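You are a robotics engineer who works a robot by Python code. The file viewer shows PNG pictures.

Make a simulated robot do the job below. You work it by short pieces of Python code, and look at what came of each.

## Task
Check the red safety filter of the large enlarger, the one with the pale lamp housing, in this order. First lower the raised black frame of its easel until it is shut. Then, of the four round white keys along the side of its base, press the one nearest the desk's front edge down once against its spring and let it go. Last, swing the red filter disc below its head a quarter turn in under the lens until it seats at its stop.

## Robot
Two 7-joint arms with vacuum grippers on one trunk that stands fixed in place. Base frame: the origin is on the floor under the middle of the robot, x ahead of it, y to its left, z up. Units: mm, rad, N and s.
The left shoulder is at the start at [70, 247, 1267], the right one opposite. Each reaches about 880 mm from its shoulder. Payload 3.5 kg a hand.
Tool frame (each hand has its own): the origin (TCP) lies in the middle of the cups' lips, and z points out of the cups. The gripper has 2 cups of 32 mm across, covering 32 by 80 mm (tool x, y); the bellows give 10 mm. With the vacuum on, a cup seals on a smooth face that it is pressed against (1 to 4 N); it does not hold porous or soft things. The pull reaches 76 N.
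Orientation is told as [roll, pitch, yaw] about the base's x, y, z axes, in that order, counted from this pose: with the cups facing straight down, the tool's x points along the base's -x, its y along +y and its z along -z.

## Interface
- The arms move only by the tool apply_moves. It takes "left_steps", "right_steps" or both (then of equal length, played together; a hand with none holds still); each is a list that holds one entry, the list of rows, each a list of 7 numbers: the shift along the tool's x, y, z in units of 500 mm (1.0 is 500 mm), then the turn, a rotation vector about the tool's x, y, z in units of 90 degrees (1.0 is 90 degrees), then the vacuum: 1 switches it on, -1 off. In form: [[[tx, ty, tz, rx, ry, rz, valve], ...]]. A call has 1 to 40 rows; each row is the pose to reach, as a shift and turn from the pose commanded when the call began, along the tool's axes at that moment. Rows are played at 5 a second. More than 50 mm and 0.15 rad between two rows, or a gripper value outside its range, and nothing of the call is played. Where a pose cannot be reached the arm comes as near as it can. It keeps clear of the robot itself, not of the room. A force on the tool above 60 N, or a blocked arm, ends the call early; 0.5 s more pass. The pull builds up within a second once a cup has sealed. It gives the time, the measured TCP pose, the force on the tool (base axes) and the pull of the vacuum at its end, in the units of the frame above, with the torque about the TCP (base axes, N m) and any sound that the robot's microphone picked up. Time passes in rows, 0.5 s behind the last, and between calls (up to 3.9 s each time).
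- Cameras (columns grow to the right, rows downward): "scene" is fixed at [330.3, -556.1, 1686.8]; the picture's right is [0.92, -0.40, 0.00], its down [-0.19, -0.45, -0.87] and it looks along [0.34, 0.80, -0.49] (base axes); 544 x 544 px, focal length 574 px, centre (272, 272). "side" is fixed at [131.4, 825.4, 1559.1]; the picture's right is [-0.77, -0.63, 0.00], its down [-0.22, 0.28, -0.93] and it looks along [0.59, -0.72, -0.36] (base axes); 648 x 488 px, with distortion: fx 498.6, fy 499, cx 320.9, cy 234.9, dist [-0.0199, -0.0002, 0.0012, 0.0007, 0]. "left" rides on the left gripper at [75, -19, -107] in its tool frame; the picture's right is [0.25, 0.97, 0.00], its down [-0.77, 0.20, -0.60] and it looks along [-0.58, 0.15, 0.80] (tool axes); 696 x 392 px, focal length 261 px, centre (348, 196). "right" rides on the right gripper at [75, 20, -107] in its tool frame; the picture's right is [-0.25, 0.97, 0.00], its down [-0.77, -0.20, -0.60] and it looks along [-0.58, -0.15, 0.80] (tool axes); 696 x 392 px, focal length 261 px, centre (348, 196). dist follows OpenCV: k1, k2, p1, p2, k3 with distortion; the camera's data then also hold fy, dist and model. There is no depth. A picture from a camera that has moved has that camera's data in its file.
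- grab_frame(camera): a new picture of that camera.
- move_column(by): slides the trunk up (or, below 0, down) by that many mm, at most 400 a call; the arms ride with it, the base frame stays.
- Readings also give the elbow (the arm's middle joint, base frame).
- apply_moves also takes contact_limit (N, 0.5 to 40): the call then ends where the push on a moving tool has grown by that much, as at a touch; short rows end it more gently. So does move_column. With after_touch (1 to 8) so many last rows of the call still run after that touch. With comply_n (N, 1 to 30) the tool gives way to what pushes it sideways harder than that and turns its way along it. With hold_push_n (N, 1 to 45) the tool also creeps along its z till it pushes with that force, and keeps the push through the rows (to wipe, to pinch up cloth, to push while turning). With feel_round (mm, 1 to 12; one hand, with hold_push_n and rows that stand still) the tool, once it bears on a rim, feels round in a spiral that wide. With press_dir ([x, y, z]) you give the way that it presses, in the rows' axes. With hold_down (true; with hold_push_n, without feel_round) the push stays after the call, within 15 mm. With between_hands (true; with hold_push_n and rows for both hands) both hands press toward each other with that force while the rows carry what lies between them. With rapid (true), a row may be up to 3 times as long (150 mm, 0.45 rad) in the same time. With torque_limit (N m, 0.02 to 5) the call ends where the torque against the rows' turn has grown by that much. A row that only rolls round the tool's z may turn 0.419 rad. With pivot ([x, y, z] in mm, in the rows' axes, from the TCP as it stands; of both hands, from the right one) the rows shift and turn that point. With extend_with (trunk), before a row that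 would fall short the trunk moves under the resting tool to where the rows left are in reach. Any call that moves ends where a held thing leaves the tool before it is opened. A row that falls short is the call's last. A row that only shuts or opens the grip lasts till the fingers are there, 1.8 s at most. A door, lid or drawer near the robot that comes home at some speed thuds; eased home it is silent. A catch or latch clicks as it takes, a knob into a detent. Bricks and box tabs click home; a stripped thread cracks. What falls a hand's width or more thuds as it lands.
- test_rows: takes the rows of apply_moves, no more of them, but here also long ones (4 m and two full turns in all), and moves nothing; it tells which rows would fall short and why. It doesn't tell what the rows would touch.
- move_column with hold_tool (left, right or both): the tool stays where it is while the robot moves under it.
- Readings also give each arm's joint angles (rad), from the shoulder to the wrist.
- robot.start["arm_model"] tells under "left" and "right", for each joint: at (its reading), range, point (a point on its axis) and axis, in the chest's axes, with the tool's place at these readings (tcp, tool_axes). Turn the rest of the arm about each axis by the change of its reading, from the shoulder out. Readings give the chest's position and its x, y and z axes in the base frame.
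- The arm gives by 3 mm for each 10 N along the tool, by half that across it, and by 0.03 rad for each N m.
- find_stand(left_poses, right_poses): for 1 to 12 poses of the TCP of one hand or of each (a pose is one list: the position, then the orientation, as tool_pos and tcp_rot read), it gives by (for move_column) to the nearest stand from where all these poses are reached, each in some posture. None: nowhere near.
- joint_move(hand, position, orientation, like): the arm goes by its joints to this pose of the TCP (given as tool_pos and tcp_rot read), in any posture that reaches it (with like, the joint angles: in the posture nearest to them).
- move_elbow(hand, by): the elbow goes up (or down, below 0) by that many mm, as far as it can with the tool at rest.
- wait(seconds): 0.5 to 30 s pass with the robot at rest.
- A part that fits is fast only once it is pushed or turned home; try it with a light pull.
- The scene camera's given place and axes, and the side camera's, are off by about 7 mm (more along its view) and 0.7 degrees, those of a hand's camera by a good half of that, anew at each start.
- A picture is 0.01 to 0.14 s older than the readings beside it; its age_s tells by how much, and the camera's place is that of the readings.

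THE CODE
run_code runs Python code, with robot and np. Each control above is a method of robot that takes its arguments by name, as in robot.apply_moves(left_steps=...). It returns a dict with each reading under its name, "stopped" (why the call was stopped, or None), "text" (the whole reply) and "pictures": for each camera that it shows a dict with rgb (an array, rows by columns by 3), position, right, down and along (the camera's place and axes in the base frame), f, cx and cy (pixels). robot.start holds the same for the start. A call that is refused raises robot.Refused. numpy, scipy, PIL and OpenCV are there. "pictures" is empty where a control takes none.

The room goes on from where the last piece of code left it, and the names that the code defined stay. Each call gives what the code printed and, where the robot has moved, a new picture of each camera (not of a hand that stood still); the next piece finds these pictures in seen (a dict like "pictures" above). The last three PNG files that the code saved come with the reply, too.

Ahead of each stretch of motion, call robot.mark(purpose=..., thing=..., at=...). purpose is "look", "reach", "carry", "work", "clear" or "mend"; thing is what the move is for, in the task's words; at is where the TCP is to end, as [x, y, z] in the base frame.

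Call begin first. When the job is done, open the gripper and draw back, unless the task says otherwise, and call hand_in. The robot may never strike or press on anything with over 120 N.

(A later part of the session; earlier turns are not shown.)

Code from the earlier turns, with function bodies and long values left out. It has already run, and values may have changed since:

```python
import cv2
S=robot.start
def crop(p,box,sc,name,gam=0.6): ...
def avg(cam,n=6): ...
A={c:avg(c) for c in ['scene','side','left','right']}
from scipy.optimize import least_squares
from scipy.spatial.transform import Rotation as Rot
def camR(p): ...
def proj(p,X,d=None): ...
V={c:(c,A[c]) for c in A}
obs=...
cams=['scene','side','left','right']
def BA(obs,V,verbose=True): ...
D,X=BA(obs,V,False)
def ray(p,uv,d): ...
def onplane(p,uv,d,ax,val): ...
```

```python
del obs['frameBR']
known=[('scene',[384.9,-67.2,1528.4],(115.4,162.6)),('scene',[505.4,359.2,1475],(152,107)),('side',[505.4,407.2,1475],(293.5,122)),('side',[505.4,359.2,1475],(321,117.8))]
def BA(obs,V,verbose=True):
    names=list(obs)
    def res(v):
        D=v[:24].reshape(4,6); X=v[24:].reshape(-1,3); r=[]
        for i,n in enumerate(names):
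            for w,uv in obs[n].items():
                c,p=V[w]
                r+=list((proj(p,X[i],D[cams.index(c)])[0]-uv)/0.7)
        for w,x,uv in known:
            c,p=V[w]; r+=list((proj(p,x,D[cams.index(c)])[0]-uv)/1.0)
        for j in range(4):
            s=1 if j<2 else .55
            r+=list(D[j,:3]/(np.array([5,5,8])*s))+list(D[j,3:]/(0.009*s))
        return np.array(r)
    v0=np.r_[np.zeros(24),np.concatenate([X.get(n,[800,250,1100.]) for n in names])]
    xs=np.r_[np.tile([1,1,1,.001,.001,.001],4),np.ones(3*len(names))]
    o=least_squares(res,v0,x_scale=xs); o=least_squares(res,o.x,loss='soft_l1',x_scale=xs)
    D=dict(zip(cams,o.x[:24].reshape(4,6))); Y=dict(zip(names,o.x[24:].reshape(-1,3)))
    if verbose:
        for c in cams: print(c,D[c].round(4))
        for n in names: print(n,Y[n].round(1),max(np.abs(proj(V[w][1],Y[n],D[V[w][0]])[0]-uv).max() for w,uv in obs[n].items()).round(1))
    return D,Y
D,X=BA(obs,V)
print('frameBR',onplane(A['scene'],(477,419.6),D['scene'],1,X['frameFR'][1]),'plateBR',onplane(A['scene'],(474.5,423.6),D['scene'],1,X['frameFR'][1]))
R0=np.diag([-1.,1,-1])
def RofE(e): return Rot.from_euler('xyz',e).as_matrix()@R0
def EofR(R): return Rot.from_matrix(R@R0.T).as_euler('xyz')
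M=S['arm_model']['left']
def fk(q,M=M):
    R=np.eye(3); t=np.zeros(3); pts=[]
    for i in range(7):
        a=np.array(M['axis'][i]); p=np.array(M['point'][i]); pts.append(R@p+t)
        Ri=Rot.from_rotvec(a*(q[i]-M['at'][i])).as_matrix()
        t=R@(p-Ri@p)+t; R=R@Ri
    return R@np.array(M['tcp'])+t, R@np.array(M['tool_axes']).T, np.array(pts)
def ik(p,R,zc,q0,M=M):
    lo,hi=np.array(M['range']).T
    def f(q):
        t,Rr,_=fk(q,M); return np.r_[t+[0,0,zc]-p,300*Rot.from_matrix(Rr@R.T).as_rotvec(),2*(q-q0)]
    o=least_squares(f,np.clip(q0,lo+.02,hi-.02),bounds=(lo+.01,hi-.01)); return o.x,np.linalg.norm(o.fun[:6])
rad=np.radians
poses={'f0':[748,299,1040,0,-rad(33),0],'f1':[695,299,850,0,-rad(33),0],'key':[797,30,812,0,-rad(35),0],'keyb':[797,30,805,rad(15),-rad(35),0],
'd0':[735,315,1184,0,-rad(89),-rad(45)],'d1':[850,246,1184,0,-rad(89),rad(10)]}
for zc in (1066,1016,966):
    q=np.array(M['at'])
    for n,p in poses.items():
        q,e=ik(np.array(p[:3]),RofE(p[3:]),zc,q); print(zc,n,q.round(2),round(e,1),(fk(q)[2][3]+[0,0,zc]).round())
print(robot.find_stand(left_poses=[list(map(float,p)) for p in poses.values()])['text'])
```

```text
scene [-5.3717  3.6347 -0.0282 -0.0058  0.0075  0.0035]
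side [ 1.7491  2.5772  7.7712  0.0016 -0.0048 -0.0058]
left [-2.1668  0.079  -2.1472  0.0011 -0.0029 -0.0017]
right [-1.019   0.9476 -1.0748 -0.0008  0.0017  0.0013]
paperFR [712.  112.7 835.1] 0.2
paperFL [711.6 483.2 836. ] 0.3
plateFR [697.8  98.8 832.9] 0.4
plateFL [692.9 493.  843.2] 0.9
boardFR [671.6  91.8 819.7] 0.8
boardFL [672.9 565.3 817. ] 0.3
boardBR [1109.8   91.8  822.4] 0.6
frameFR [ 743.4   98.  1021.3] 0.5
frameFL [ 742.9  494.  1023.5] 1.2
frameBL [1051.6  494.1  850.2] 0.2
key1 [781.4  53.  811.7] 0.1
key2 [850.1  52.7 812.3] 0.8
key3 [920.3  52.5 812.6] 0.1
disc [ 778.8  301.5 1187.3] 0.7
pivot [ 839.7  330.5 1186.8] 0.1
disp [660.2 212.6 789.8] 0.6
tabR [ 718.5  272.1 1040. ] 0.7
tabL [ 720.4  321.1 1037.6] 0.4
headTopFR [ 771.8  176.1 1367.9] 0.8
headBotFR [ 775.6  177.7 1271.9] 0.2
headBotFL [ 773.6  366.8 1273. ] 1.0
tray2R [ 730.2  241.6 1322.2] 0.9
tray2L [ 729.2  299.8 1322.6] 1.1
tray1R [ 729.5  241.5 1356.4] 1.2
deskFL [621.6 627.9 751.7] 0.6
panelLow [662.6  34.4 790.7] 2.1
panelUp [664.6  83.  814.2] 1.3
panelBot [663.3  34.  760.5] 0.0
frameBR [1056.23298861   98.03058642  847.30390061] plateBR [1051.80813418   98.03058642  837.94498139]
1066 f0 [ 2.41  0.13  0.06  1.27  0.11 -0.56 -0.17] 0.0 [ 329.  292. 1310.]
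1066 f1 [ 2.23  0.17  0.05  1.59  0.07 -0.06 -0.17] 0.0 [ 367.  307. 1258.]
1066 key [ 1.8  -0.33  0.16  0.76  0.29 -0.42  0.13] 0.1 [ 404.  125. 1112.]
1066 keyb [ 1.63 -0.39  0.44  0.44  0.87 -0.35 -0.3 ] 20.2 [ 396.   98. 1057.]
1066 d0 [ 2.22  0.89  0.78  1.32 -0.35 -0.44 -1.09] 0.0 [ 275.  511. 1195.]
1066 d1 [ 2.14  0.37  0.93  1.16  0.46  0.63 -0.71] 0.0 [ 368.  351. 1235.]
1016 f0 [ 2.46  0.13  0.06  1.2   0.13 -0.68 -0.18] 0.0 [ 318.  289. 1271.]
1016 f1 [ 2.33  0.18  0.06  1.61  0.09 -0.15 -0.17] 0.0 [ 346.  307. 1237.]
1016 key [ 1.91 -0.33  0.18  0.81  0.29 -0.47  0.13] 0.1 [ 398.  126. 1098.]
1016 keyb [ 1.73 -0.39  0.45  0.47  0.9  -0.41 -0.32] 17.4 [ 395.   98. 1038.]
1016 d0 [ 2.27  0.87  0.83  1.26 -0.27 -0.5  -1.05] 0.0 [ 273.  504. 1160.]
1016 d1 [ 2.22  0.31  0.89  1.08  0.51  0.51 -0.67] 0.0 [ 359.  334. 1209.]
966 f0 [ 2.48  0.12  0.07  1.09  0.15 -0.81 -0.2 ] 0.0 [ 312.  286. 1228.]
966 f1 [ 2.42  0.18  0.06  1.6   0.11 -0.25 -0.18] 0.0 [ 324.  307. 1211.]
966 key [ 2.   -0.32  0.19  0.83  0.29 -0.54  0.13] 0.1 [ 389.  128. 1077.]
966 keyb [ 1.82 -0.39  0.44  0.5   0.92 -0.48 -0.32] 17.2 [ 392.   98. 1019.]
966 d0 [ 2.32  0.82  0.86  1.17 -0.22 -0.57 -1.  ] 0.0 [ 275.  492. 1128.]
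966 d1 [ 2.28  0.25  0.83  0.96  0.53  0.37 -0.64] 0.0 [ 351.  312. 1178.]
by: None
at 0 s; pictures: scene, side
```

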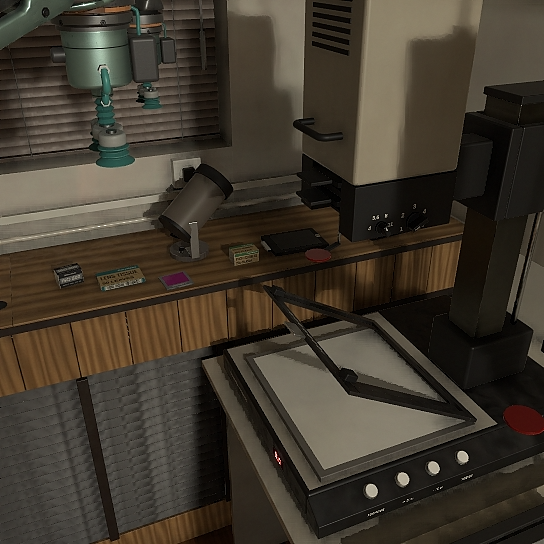

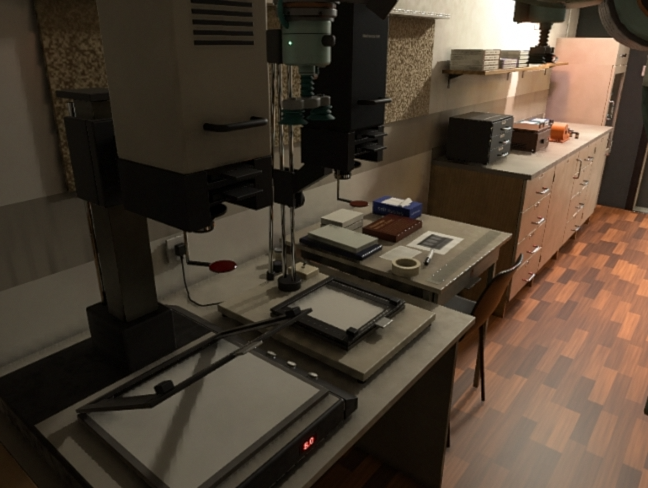

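```python
del poses['keyb']
poses['key']=[792,19,815,0,-rad(35),0]
print(robot.find_stand(left_poses=[list(map(float,p)) for p in poses.values()])['text'])
for n,p in poses.items(): print(n,robot.find_stand(left_poses=[list(map(float,p))])['text'])
for t in (20,25,30,35):
    p=[790,21,812,0,-rad(t),0]
    print('L',t,robot.find_stand(left_poses=[list(map(float,p))])['text'], ik(np.array(p[:3]),RofE(p[3:]),1046,np.array(M['at'])))
    p=[795,31,806,rad(25),-rad(t),0]
    print('R',t,robot.find_stand(right_poses=[list(map(float,p))])['text'], ik(np.array(p[:3]),RofE(p[3:]),1046,np.array(S['arm_model']['right']['at']),S['arm_model']['right']))
```

```text
by: -300.0
f0 by: 0.0
f1 by: -100.0
key by: -300.0
d0 by: 0.0
d1 by: 0.0
L 20 by: None (array([ 1.58932458, -0.34620652, -0.09338801,  0.20409143,  0.04310467, -1.05374843,  0.31998403]), np.float64(1.3709866254672427))
R 20 by: None (array([ 1.53991194, -0.25407879,  0.3533697 ,  0.186773  , -0.02178   , -0.93023049,  0.10840199]), np.float64(4.860525883621958))
L 25 by: None (array([ 1.74350672, -0.35445371,  0.09691815,  0.52375854,  0.26046923, -0.77866663,  0.13402717]), np.float64(0.0491013406836199))
R 25 by: None (array([ 1.62850838, -0.24123543,  0.09952641,  0.38091208, -0.32811316, -0.70767027,  0.40887965]), np.float64(0.10707385134842455))
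L 30 by: None (array([ 1.81836867, -0.35132028,  0.13608444,  0.6975816 ,  0.27217809, -0.59020585,  0.14925554]), np.float64(0.025793329125021726))
R 30 by: None (array([ 1.72588959, -0.26100368,  0.02585554,  0.59392618, -0.3492197 , -0.48949391,  0.41461166]), np.float64(0.0377283355472323))
L 35 by: -300.0 (array([ 1.86462123, -0.35529656,  0.14643046,  0.81976897,  0.2738987 , -0.43026431,  0.17813487]), np.float64(0.02760855919399302))
R 35 by: -300.0 (array([ 1.78195833, -0.27815554,  0.01268437,  0.73275998, -0.32083019, -0.32507029,  0.36852793]), np.float64(0.036164366351709755))
at 0 s; pictures: scene, side
```

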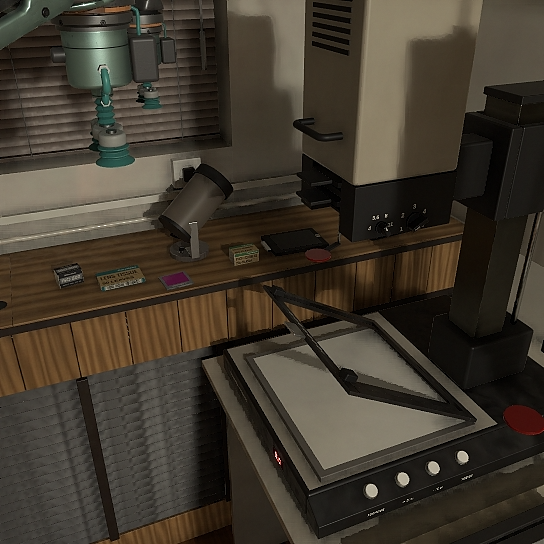

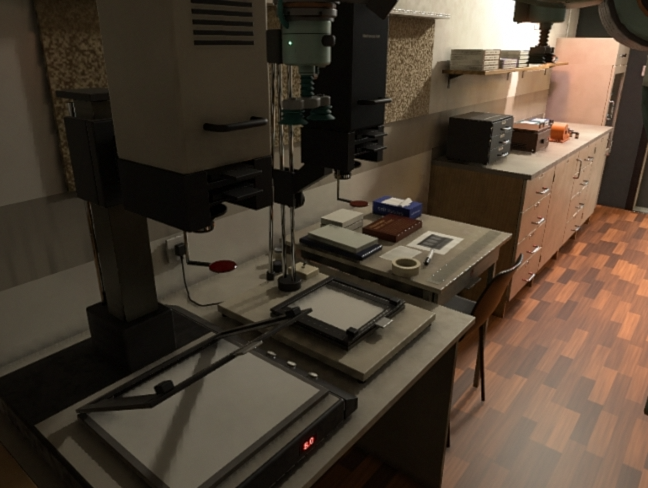

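```python
from scipy.spatial.transform import Slerp
st={}
def upd(r,show=True):
    st['p']=np.array(r['left_tool_pos'],float); st['R']=RofE(r['left_tcp_rot']); st['r']=r
    if show: print(r['text'])
    return r
def rows_for(path,p0=None,Rc=None):
    p0=st['p'] if p0 is None else p0; Rc=st['R'] if Rc is None else Rc
    return [[*map(float,Rc.T@(np.array(p)-p0)/500),*map(float,Rot.from_matrix(Rc.T@R).as_rotvec()/(np.pi/2)),-1] for p,R in path]
def bez(ctrl,Ra,Rb,n):
    sl=Slerp([0,1],Rot.from_matrix([Ra,Rb])); out=[]
    for i in range(1,n+1):
        u=i/n; s=0.5*u+0.5*(3*u*u-2*u**3)
        c=np.array(ctrl,float)
        while len(c)>1: c=c[:-1]*(1-s)+c[1:]*s
        out.append((c[0],sl(min(s,1)).as_matrix()))
    return out
Rf=RofE([0,-rad(35),0])
pre=np.array([742,297,1068.])
robot.mark(purpose='reach',thing='raised black frame of the easel',at=pre.tolist())
r=upd(robot.move_column(by=-300))
path=bez([st['p'],[690,300,1110],pre],st['R'],Rf,9)
t=robot.test_rows(left_steps=[rows_for(path)]); print(t['text'])
```

```text
t: 4.3
left_tool_pos: [506.5, 383.2, 1175.5]
left_tcp_rot: [0.0, -0.001, 0.0]
left_ft_force: [0.1, -0.3, -0.2]
left_ft_torque: [0.01, 0.0, -0.01]
left_pull: 0.0
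left_joint angles: [2.864, 0.059, -0.281, 1.19, 0.218, -1.672, -0.503]
left_elbow: [197.8, 274.8, 1301.0]
right_tool_pos: [385.7, -42.8, 1229.3]
right_tcp_rot: [0.002, 0.003, -0.001]
right_ft_force: [-0.4, -0.8, 0.1]
right_ft_torque: [0.0, -0.04, 0.01]
right_pull: 0.1
right_joint angles: [2.946, 0.066, 0.668, 1.237, -0.668, -1.848, 1.302]
right_elbow: [163.4, -250.8, 1314.6]
trunk travel left (down, up): [-463.0, 377.0]
chest position: [-0.3, 0.0, 967.2]
chest axes: [[1.0, 0.0, 0.0001], [0.0, 1.0, -0.0001], [-0.0001, 0.0001, 1.0]]
every row is in reach
at 4 s; pictures: scene, right, left, side
```

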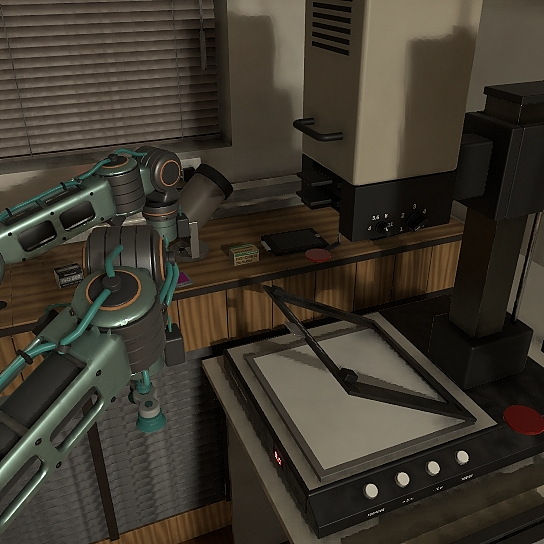

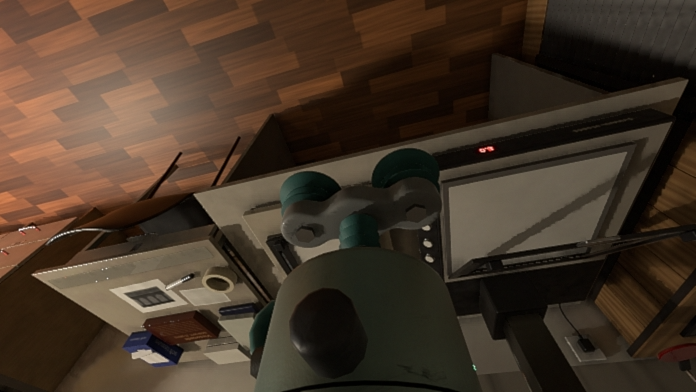

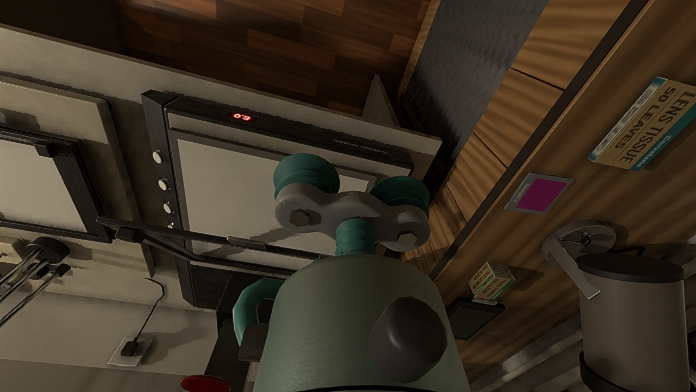

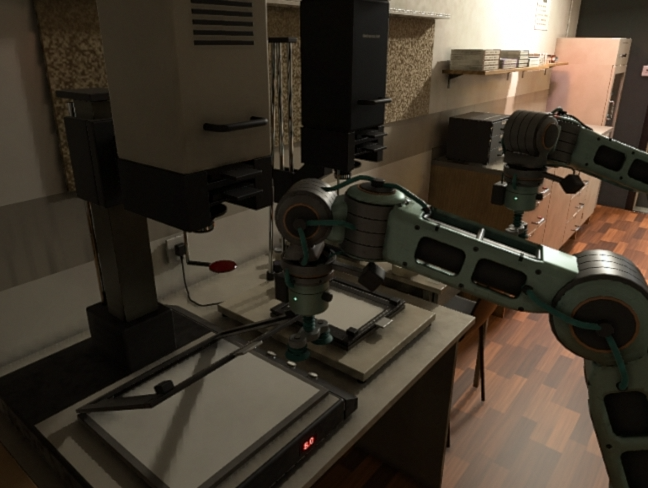

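```python
V['left2']=('left',avg('left')); V['right2']=('right',avg('right'))
pre=np.array([744,297,1064.])
robot.mark(purpose='reach',thing='raised black frame of the easel',at=pre.tolist())
path=bez([st['p'],[690,300,1110],pre],st['R'],Rf,9)
r=upd(robot.apply_moves(left_steps=[rows_for(path)]))
V['left3']=('left',avg('left')); B={c:avg(c) for c in ('scene','side')}
crop(B['scene'],(200,200,400,380),5,'a.png')
crop(B['side'],(170,230,340,400),6,'b.png')
crop(V['left3'][1],(0,0,696,392),2,'c.png')
```

```text
t: 6.6
left_tool_pos: [744.4, 296.8, 1064.1]
left_tcp_rot: [-0.001, -0.613, 0.0]
left_ft_force: [-1.2, 0.2, -0.9]
left_ft_torque: [0.0, 0.0, -0.03]
left_pull: 0.1
left_joint angles: [2.517, 0.133, 0.129, 1.093, 0.237, -0.799, -0.255]
left_elbow: [303.8, 290.4, 1237.0]
right_tool_pos: [385.1, -44.1, 1228.6]
right_tcp_rot: [0.002, 0.003, -0.001]
right_ft_force: [0.1, 0.3, -1.0]
right_ft_torque: [-0.01, -0.02, 0.0]
right_pull: 0.0
right_joint angles: [2.946, 0.066, 0.667, 1.239, -0.668, -1.847, 1.302]
right_elbow: [163.4, -250.8, 1314.6]
left joints allow a turn about the tool's z of: [4.014, -4.189]
trunk travel left (down, up): [-463.0, 377.0]
chest position: [-0.1, -0.1, 967.1]
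chest axes: [[1.0, 0.0, -0.0001], [0.0, 1.0, 0.0], [0.0001, 0.0, 1.0]]
at 7 s; pictures: scene, left, side, a.png, b.png, c.png
```

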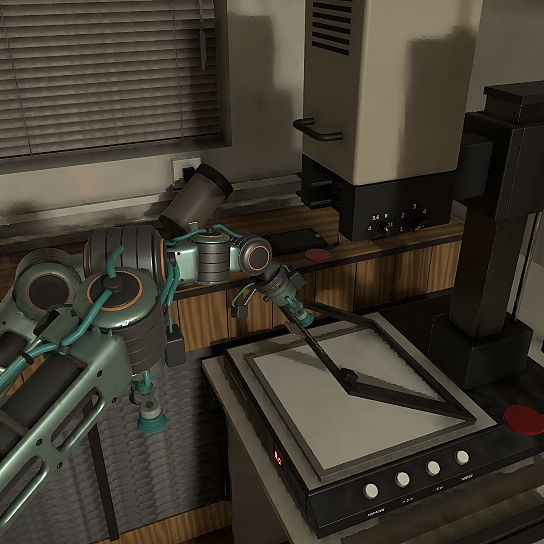

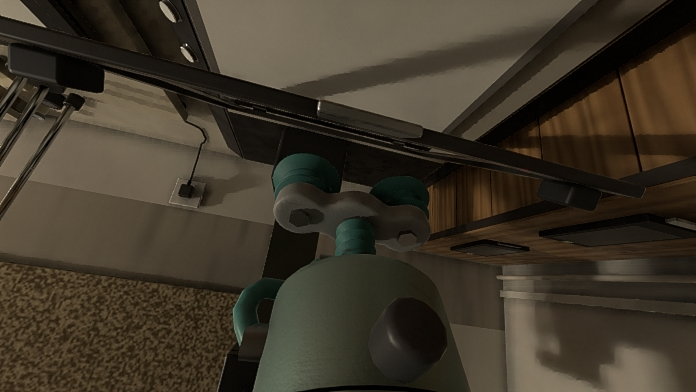

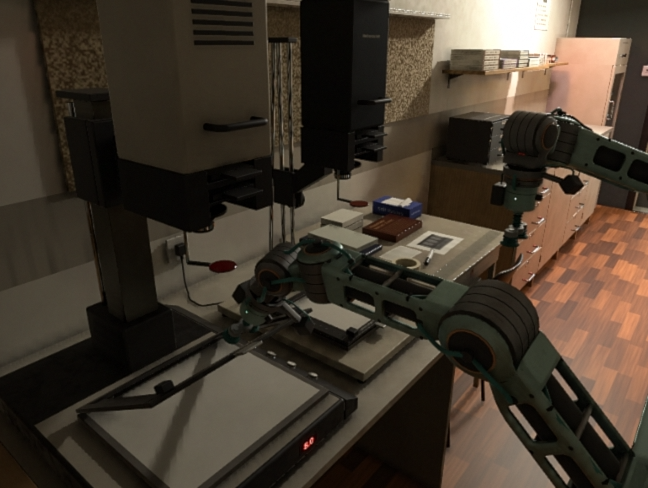

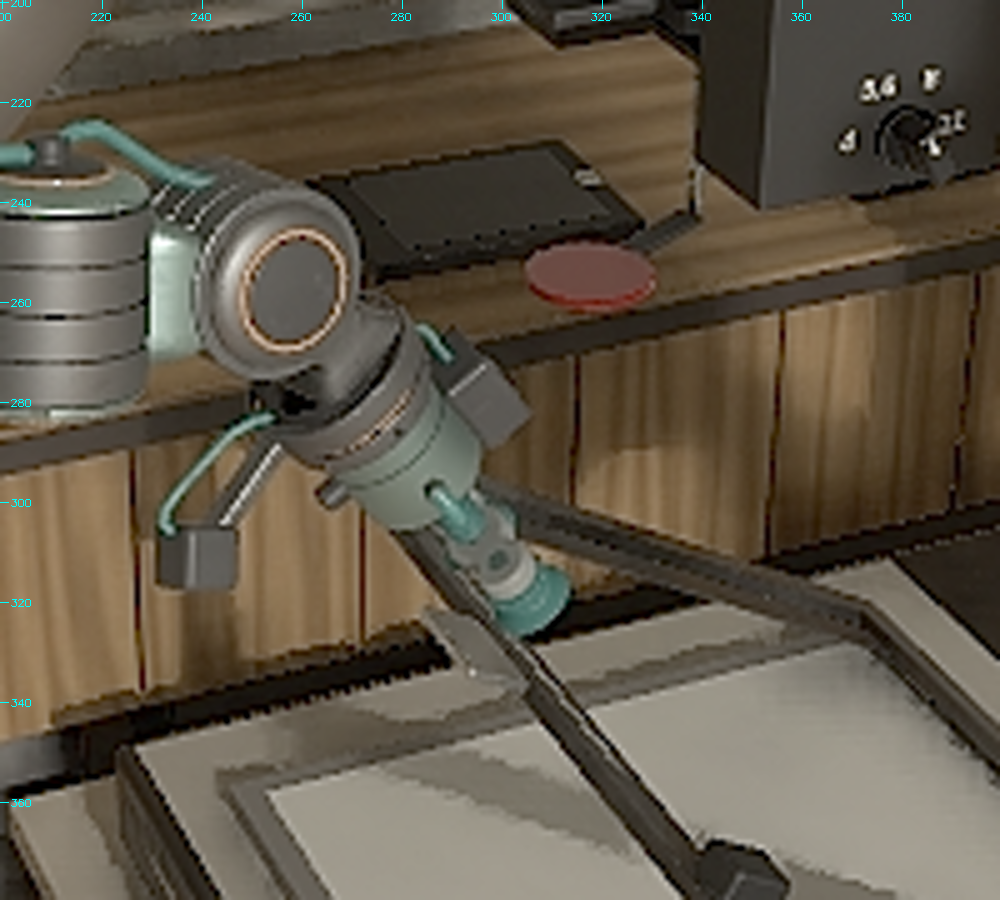

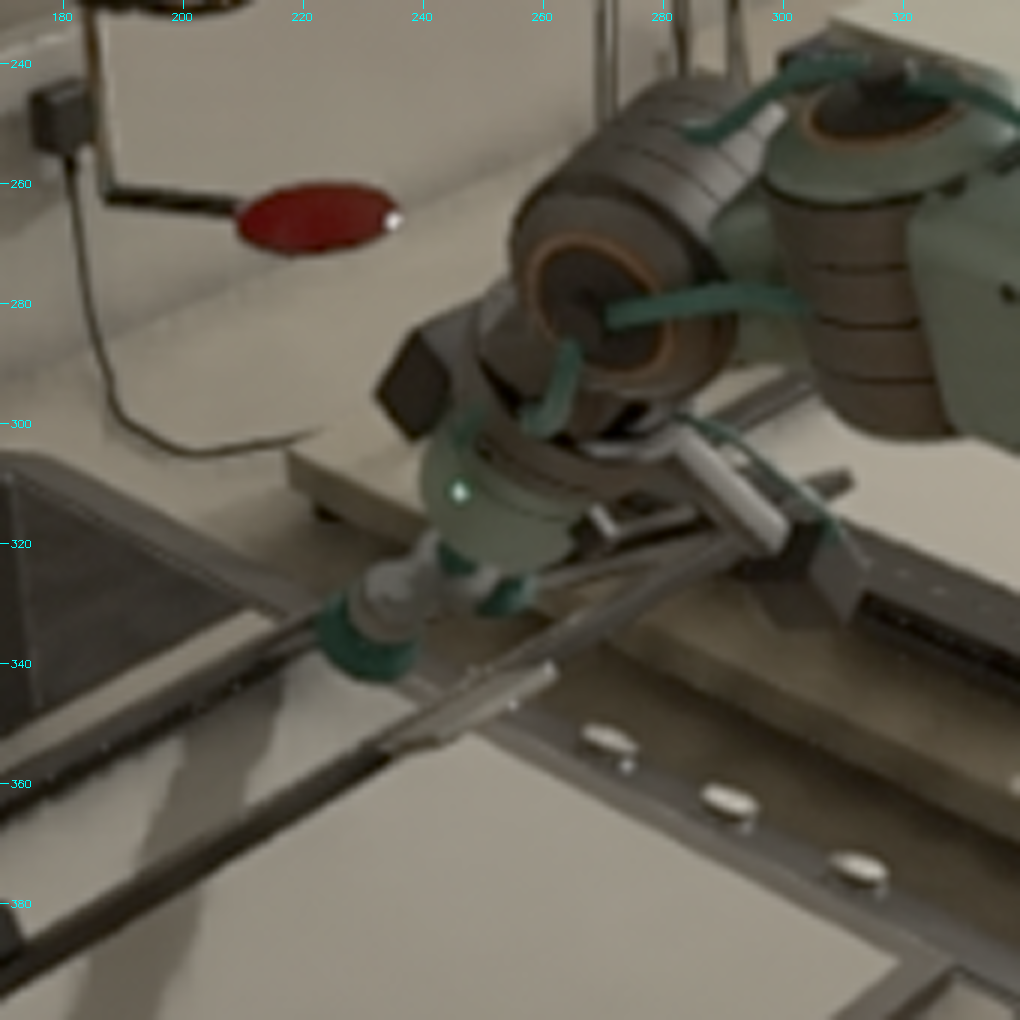

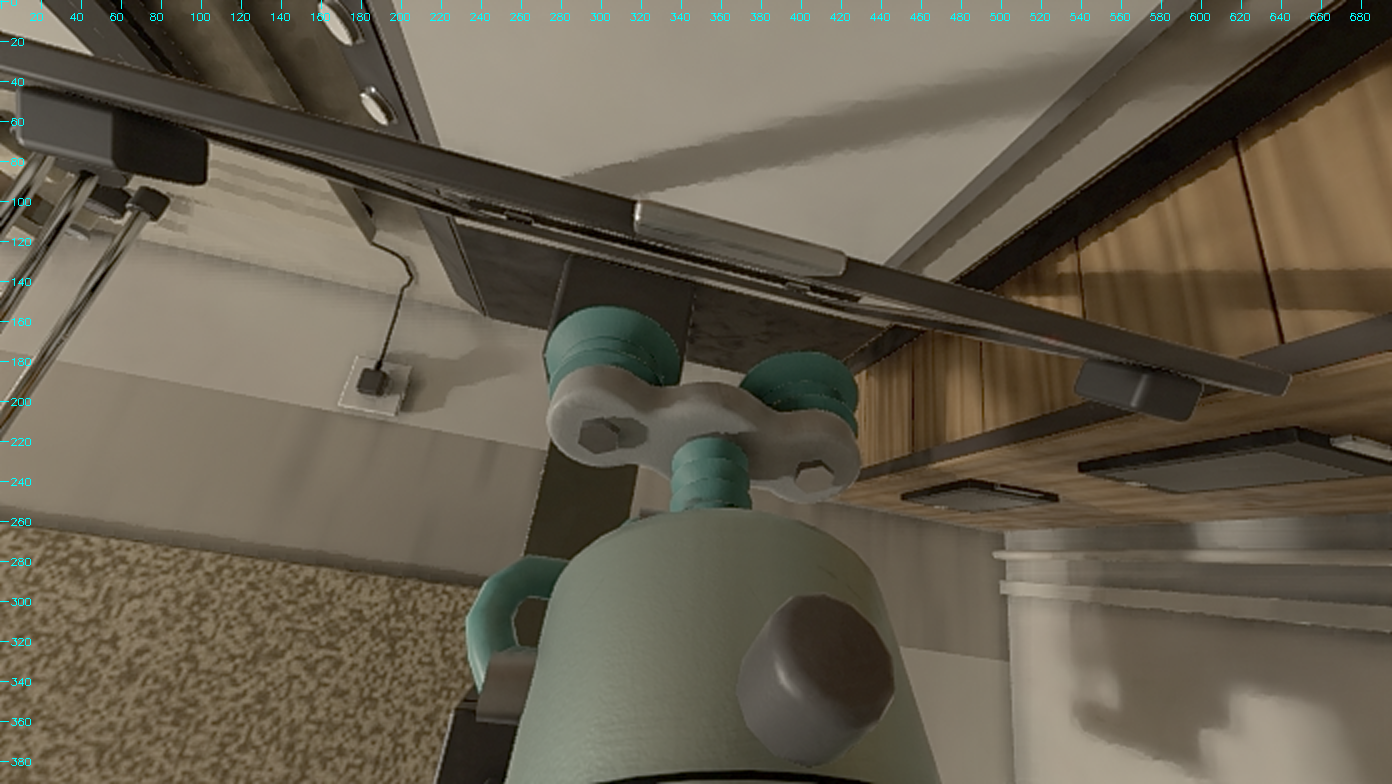

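```python
crop(V['left2'][1],(90,80,290,280),5,'a.png')
crop(V['right2'][1],(400,130,560,290),6,'b.png')
def blob(p,uv,r=10,thr=None):
    g=p['rgb'].mean(2); x,y=int(uv[0]),int(uv[1]); x0=max(x-r,0); y0=max(y-r,0); w=g[y0:y+r+1,x0:x+r+1]
    thr=(np.percentile(w,97)+np.median(w))/2+8 if thr is None else thr
    n,l,s,c=cv2.connectedComponentsWithStats((w>thr).astype(np.uint8))
    i=1+np.argmin([np.hypot(*(c[k]+[x0,y0]-uv))+(100 if s[k,4]<8 else 0) for k in range(1,n)])
    return tuple((c[i]+[x0+.5,y0+.5]).round(1)),s[i,4]
for w in ('left2','right2','left3'):
    for k in ('key1','key2','key3','tabR','tabL','frameFL','frameFR','paperFR','disc'):
        print(w,k,proj(V[w][1],X[k],D[V[w][0]]).round(1))
print([blob(V['left2'][1],u) for u in [(157,157),(163,184),(167,208)]], blob(V['left3'][1],(187,53),15))
```

```text
left2 key1 [[158.8 158.1]]
left2 key2 [[163.8 185. ]]
left2 key3 [[168.5 208.7]]
left2 tabR [[229.3 237.8]]
left2 tabL [[266.8 243.7]]
left2 frameFL [[379.3 265.3]]
left2 frameFR [[100.6 217.6]]
left2 paperFR [[179.8 139.5]]
left2 disc [[208.5 385.5]]
right2 key1 [[422.7 207.7]]
right2 key2 [[424.8 226.4]]
right2 key3 [[426.7 243.4]]
right2 tabR [[585.3 241.9]]
right2 tabL [[617.2 236.3]]
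right2 frameFL [[725.2 220.6]]
right2 frameFR [[470.9 259.6]]
right2 paperFR [[448.1 187.2]]
right2 disc [[678.6 351.9]]
left3 key1 [[  94.3 -148.7]]
left3 key2 [[139.5 -49.3]]
left3 key3 [[168.3  13.4]]
left3 tabR [[318.9 109.2]]
left3 tabL [[421.1 133.4]]
left3 frameFL [[642.9 193.3]]
left3 frameFR [[-65.3   8.6]]
left3 paperFR [[ 107.5 -270.8]]
left3 disc [[311.2 446.9]]
[((np.float64(156.8), np.float64(157.9)), np.int32(57)), ((np.float64(162.3), np.float64(185.3)), np.int32(44)), ((np.float64(166.9), np.float64(208.6)), np.int32(35))] ((np.float64(186.8), np.float64(54.6)), np.int32(75))
at 7 s; pictures: a.png, b.png
```

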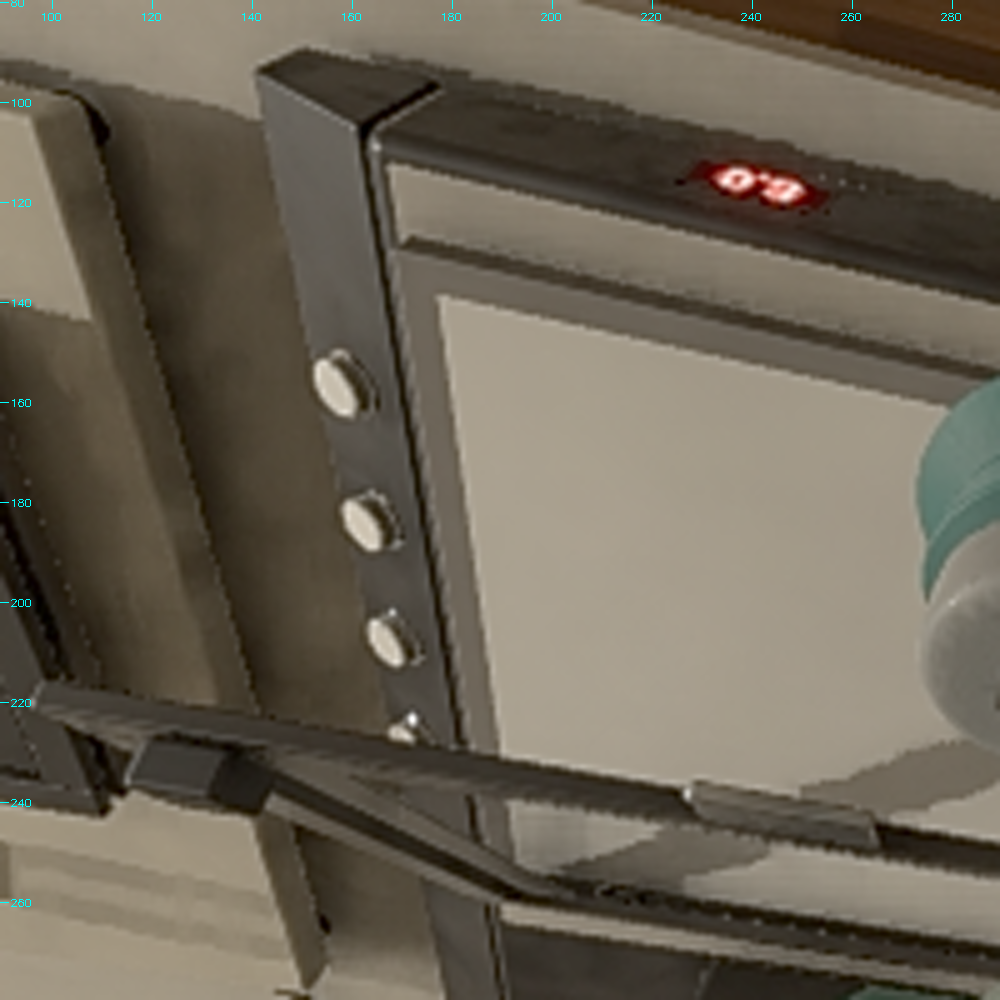

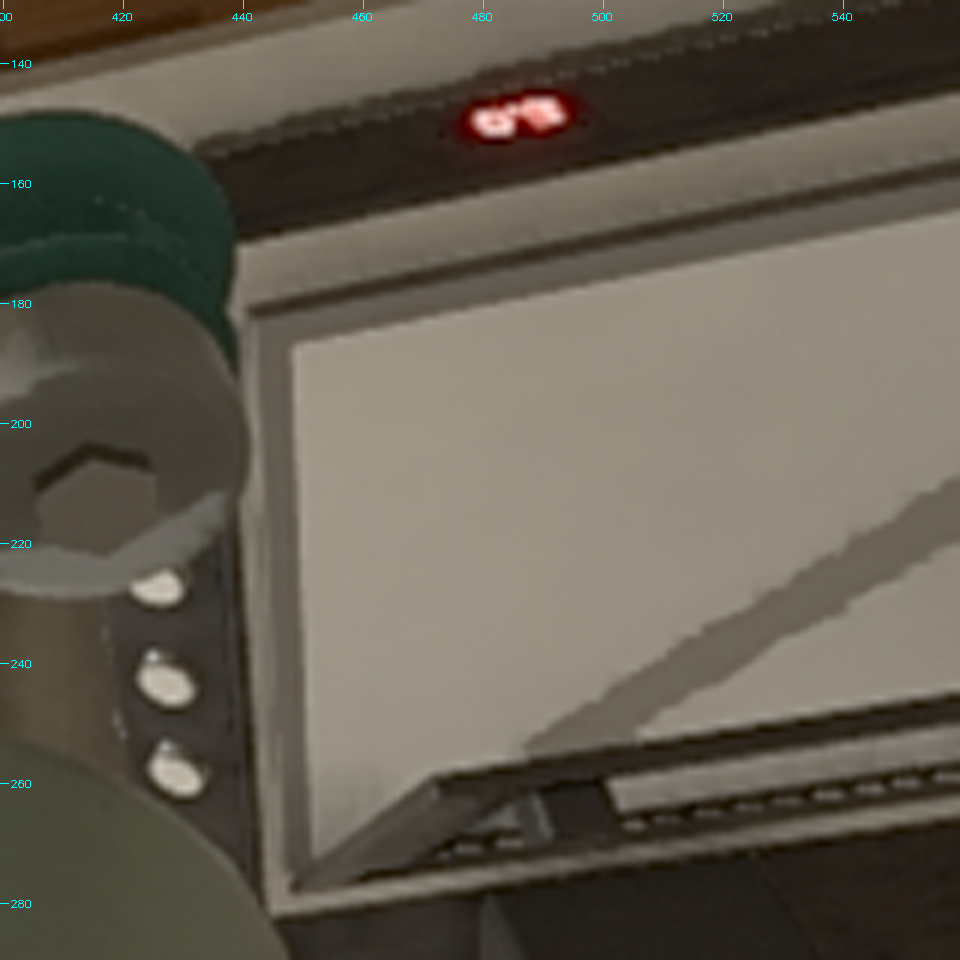

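```python
obs['key1']['left2']=(156.8,157.6); obs['key2']['left2']=(162.3,184.7); obs['key3']['left2']=(166.9,208.2); obs['key3']['right2']=(427.2,243.7)
obs['key4']={'scene':(462.6,457.2),'right2':(428.7,258.8),'left3':(186.8,54.2)}
obs['paperFR']['left2']=(177.6,138.6); obs['paperFR']['right2']=(448.5,187.4)
obs['boardFR']['left2']=(167.4,112.6); obs['disp']['left2']=(241.6,116.8); obs['disp']['right2']=(486.4,149.5)
obs['tabR']['left3']=(318,110); obs['tabL']['left3']=(422.5,134.5); obs['frameFL']['left3']=(643.5,196); obs['frameFR']['right2']=(472,261.5); obs['frameFR']['left2']=(96.5,219.5)
D,X=BA(obs,V,False)
for k in ('tabR','tabL','frameFR','frameFL','frameBL','paperFR','key1','key4','disc','pivot'): print(k,X[k].round(1))
H=np.array([1052,840.])
def arc(a,Rr=371): return (np.array([H[0]-Rr*np.cos(rad(a))+13.1,297,H[1]+Rr*np.sin(rad(a))+9.2]),Rf)
robot.mark(purpose='work',thing='raised black frame of the easel',at=arc(1)[0].tolist())
path=[arc(a) for a in (31.5,30,28.5,27)]
r=upd(robot.apply_moves(left_steps=[rows_for(path)],contact_limit=15))
```

```text
tabR [ 715.8  270.9 1042.5]
tabL [ 717.9  319.7 1039.6]
frameFR [ 740.3   97.1 1027. ]
frameFL [ 741.7  490.5 1025.6]
frameBL [1045.5  489.5  854.3]
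paperFR [707.9 111.  840.7]
key1 [776.9  51.7 817.4]
key4 [984.2  51.8 815.6]
disc [ 776.3  299.7 1188.9]
pivot [ 836.8  328.4 1188.3]
t: 9.1
left_tool_pos: [734.0, 295.4, 1015.6]
left_tcp_rot: [-0.001, -0.613, 0.0]
left_ft_force: [0.8, 0.5, -0.1]
left_ft_torque: [-0.01, 0.02, 0.01]
left_pull: 0.0
left_joint angles: [2.532, 0.161, 0.136, 1.265, 0.229, -0.642, -0.243]
left_elbow: [296.4, 300.3, 1239.2]
right_tool_pos: [385.1, -44.0, 1228.5]
right_tcp_rot: [0.002, 0.003, -0.001]
right_ft_force: [0.2, -0.2, -0.1]
right_ft_torque: [-0.03, 0.02, 0.0]
right_pull: 0.1
right_joint angles: [2.946, 0.066, 0.667, 1.239, -0.67, -1.847, 1.302]
right_elbow: [163.0, -252.6, 1311.0]
left joints allow a turn about the tool's z of: [3.84, -4.014]
trunk travel left (down, up): [-463.0, 377.0]
chest position: [0.0, -0.1, 967.1]
chest axes: [[1.0, 0.0, -0.0002], [0.0, 1.0, 0.0], [0.0002, 0.0, 1.0]]
at 9 s; pictures: scene, left, side
```

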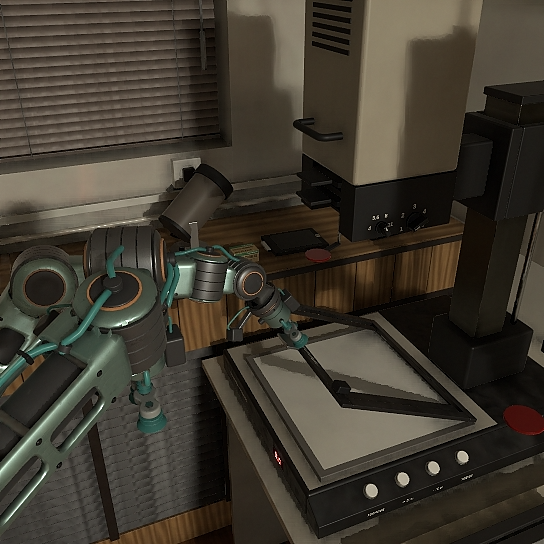

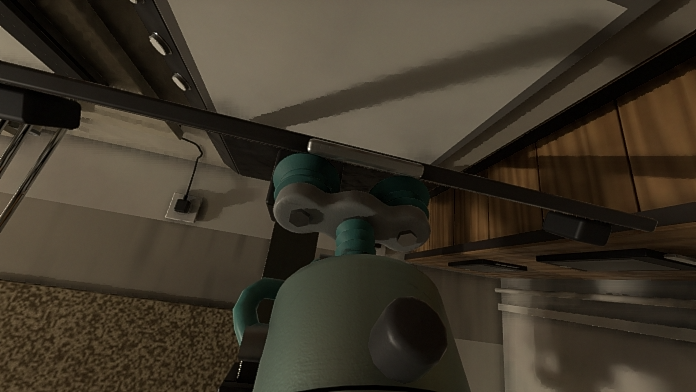

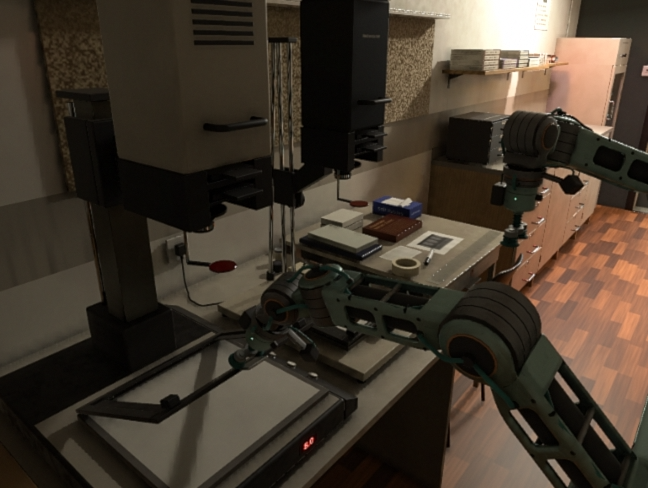

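```python
H=np.array([1050,841.])
path=[arc(a) for a in (25.5,23,20,17,14,11,8.5,6.5,5.2)]
r=upd(robot.apply_moves(left_steps=[rows_for(path)]),False); print(r['stopped'],r['left_tool_pos'],r['left_ft_force'],[l for l in r['text'].split('\n') if 'sound' in l or 'hear' in l])
if r['stopped'] is None and np.linalg.norm(r['left_ft_force'])<5:
    path=[arc(a) for a in np.arange(4.6,-2,-0.5)]
    r=upd(robot.apply_moves(left_steps=[rows_for(path)],contact_limit=6))
B={c:avg(c) for c in ('scene','side','left')}; V['left4']=('left',B['left'])
crop(B['scene'],(200,290,500,510),4,'a.png')
crop(B['side'],(60,310,380,488),4,'b.png')
```

```text
None [691.2, 299.8, 885.0] [-0.8, -0.3, -0.4] ['heard: thud']
t: 14.3
left_tool_pos: [693.9, 296.2, 853.6]
left_tcp_rot: [-0.002, -0.614, 0.002]
left_ft_force: [0.9, 0.6, 4.7]
left_ft_torque: [0.0, 0.08, -0.01]
left_pull: 0.1
left_joint angles: [2.431, 0.237, 0.147, 1.634, 0.202, -0.178, -0.23]
left_elbow: [320.8, 325.3, 1213.5]
right_tool_pos: [384.7, -44.1, 1228.6]
right_tcp_rot: [0.0, 0.003, -0.001]
right_ft_force: [-0.4, 0.1, -0.6]
right_ft_torque: [0.02, -0.01, -0.01]
right_pull: 0.1
right_joint angles: [2.948, 0.065, 0.665, 1.239, -0.67, -1.845, 1.302]
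right_elbow: [164.5, -253.7, 1313.2]
left joints allow a turn about the tool's z of: [3.316, -3.665]
trunk travel left (down, up): [-464.0, 376.0]
chest position: [-0.3, -0.1, 967.4]
chest axes: [[1.0, 0.0, 0.0002], [0.0, 1.0, 0.0], [-0.0002, 0.0, 1.0]]
stopped in row 13 (left hand): the force on the tool changed by as much as was asked; the commanded pose now lies on the row's line, as far along as the tool got
at 14 s; pictures: scene, left, side, a.png, b.png
```

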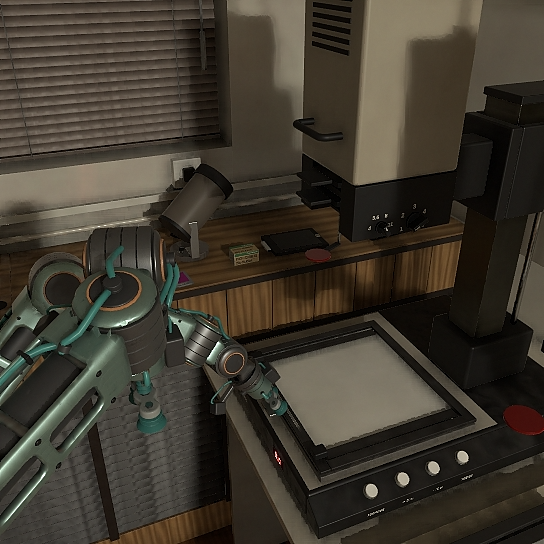

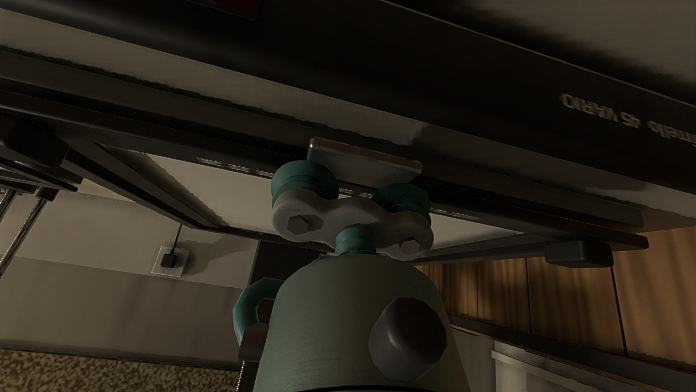

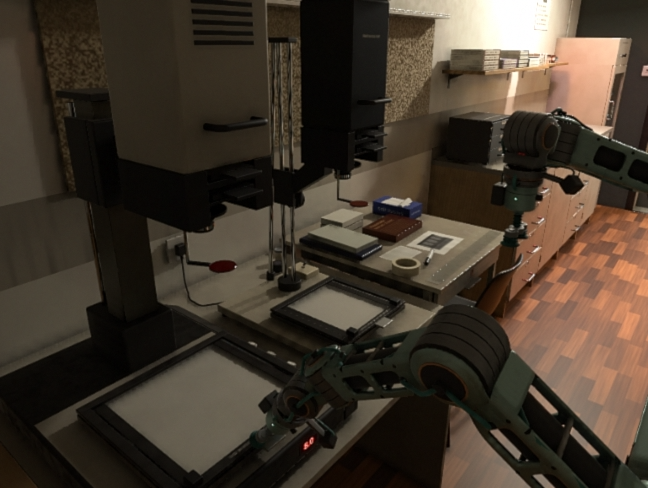

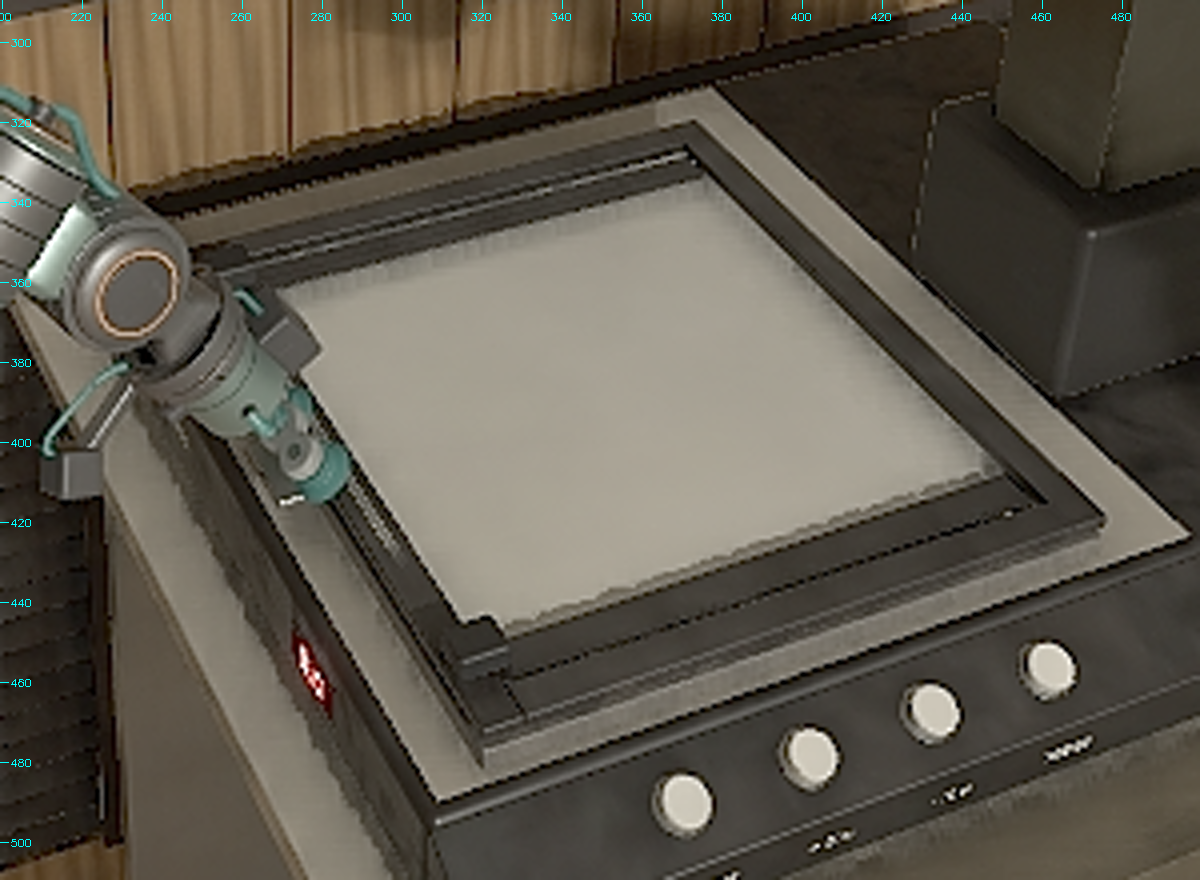

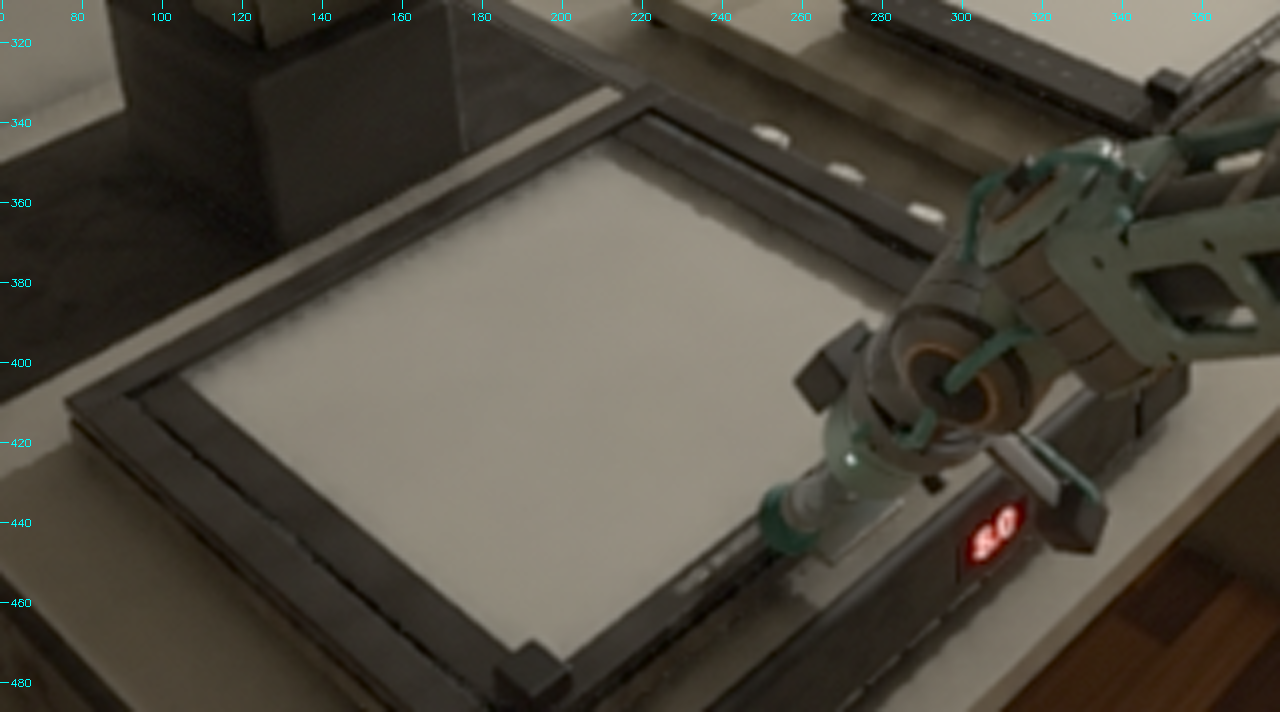

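```python
nk=np.array([0,-0.434,0.901]); zt=Rf[:,2]
u=-nk-(-nk@zt)*zt; u/=np.linalg.norm(u)
key=np.array([779,52.3,814.])
def keypose(h): return key-16*u-24*Rf[:,1]+np.array([2,-1,-.5])+h*nk
pre=keypose(22)
robot.mark(purpose='reach',thing='round white key nearest the front edge',at=pre.tolist())
path=bez([st['p'],st['p']+[-5,-10,85],pre+[-15,-5,90],pre],st['R'],Rf,14)
print(np.array([p for p,_ in path]).round())
t=robot.test_rows(left_steps=[rows_for(path+[(keypose(0),Rf),(keypose(-15),Rf)])]); print(t['text'])
```

```text
[[694. 293. 864.]
 [695. 286. 876.]
 [698. 271. 888.]
 [704. 249. 899.]
 [713. 219. 907.]
 [723. 184. 912.]
 [735. 146. 913.]
 [747. 109. 909.]
 [759.  75. 902.]
 [770.  47. 891.]
 [778.  26. 878.]
 [785.  14. 865.]
 [789.   8. 852.]
 [791.   7. 840.]]
every row is in reach
at 14 s; pictures: scene, side
```

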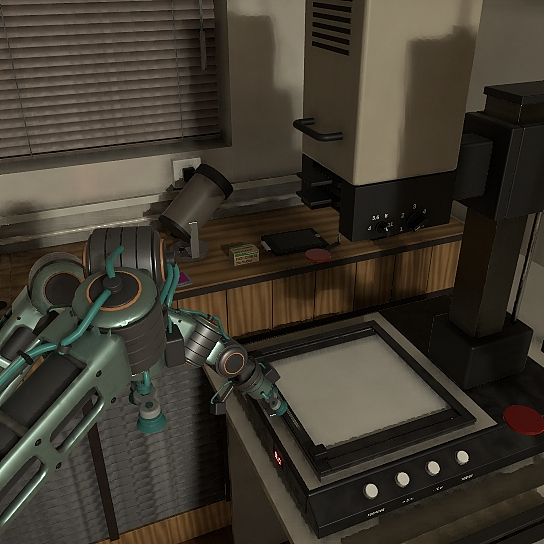

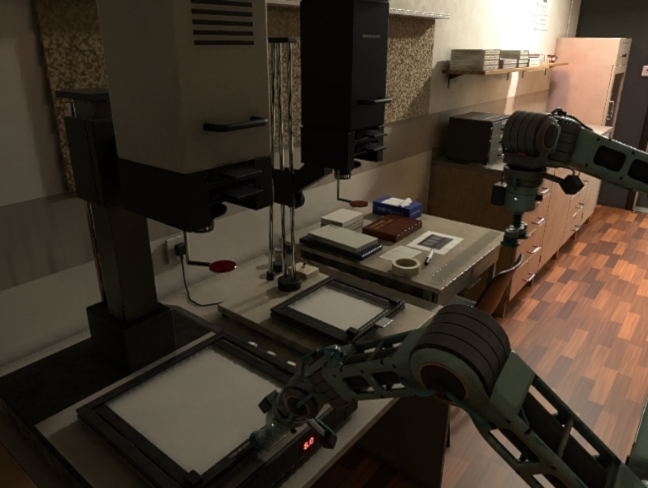

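```python
r=upd(robot.apply_moves(left_steps=[rows_for(path)]))
B={c:avg(c) for c in ('scene','side','left','right')}; V['left5']=('left',B['left'])
crop(B['scene'],(310,430,440,530),8,'a.png')
crop(B['left'],(250,70,510,260),4,'b.png')
print(proj(B['left'],key,D['left']),proj(B['left'],key))
print('cups in scene',proj(B['scene'],[st['p']+24*st['R'][:,1],st['p']-24*st['R'][:,1]],D['scene']))
```

```text
t: 17.5
left_tool_pos: [788.7, 7.9, 838.9]
left_tcp_rot: [0.002, -0.609, 0.001]
left_ft_force: [0.8, -1.3, 0.5]
left_ft_torque: [-0.03, -0.05, 0.01]
left_pull: 0.2
left_joint angles: [2.025, -0.339, 0.283, 0.801, 0.398, -0.576, 0.066]
left_elbow: [385.9, 119.3, 1089.1]
right_tool_pos: [385.2, -44.0, 1228.5]
right_tcp_rot: [0.002, 0.003, -0.001]
right_ft_force: [0.6, -0.4, 0.1]
right_ft_torque: [0.01, 0.05, -0.01]
right_pull: 0.0
right_joint angles: [2.948, 0.065, 0.665, 1.239, -0.67, -1.845, 1.302]
right_elbow: [164.5, -253.7, 1313.2]
left joints allow a turn about the tool's z of: [0.524, -3.84]
trunk travel left (down, up): [-464.0, 376.0]
chest position: [0.0, -0.1, 967.5]
chest axes: [[1.0, 0.0, -0.0003], [0.0, 1.0, 0.0], [0.0003, 0.0, 1.0]]
[[443.24455615 161.31868446]] [[439.73495009 160.63635046]]
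cups in scene [[384.1860637  488.31345477]
 [399.31320938 509.00371537]]
at 18 s; pictures: scene, left, side, a.png, b.png
```

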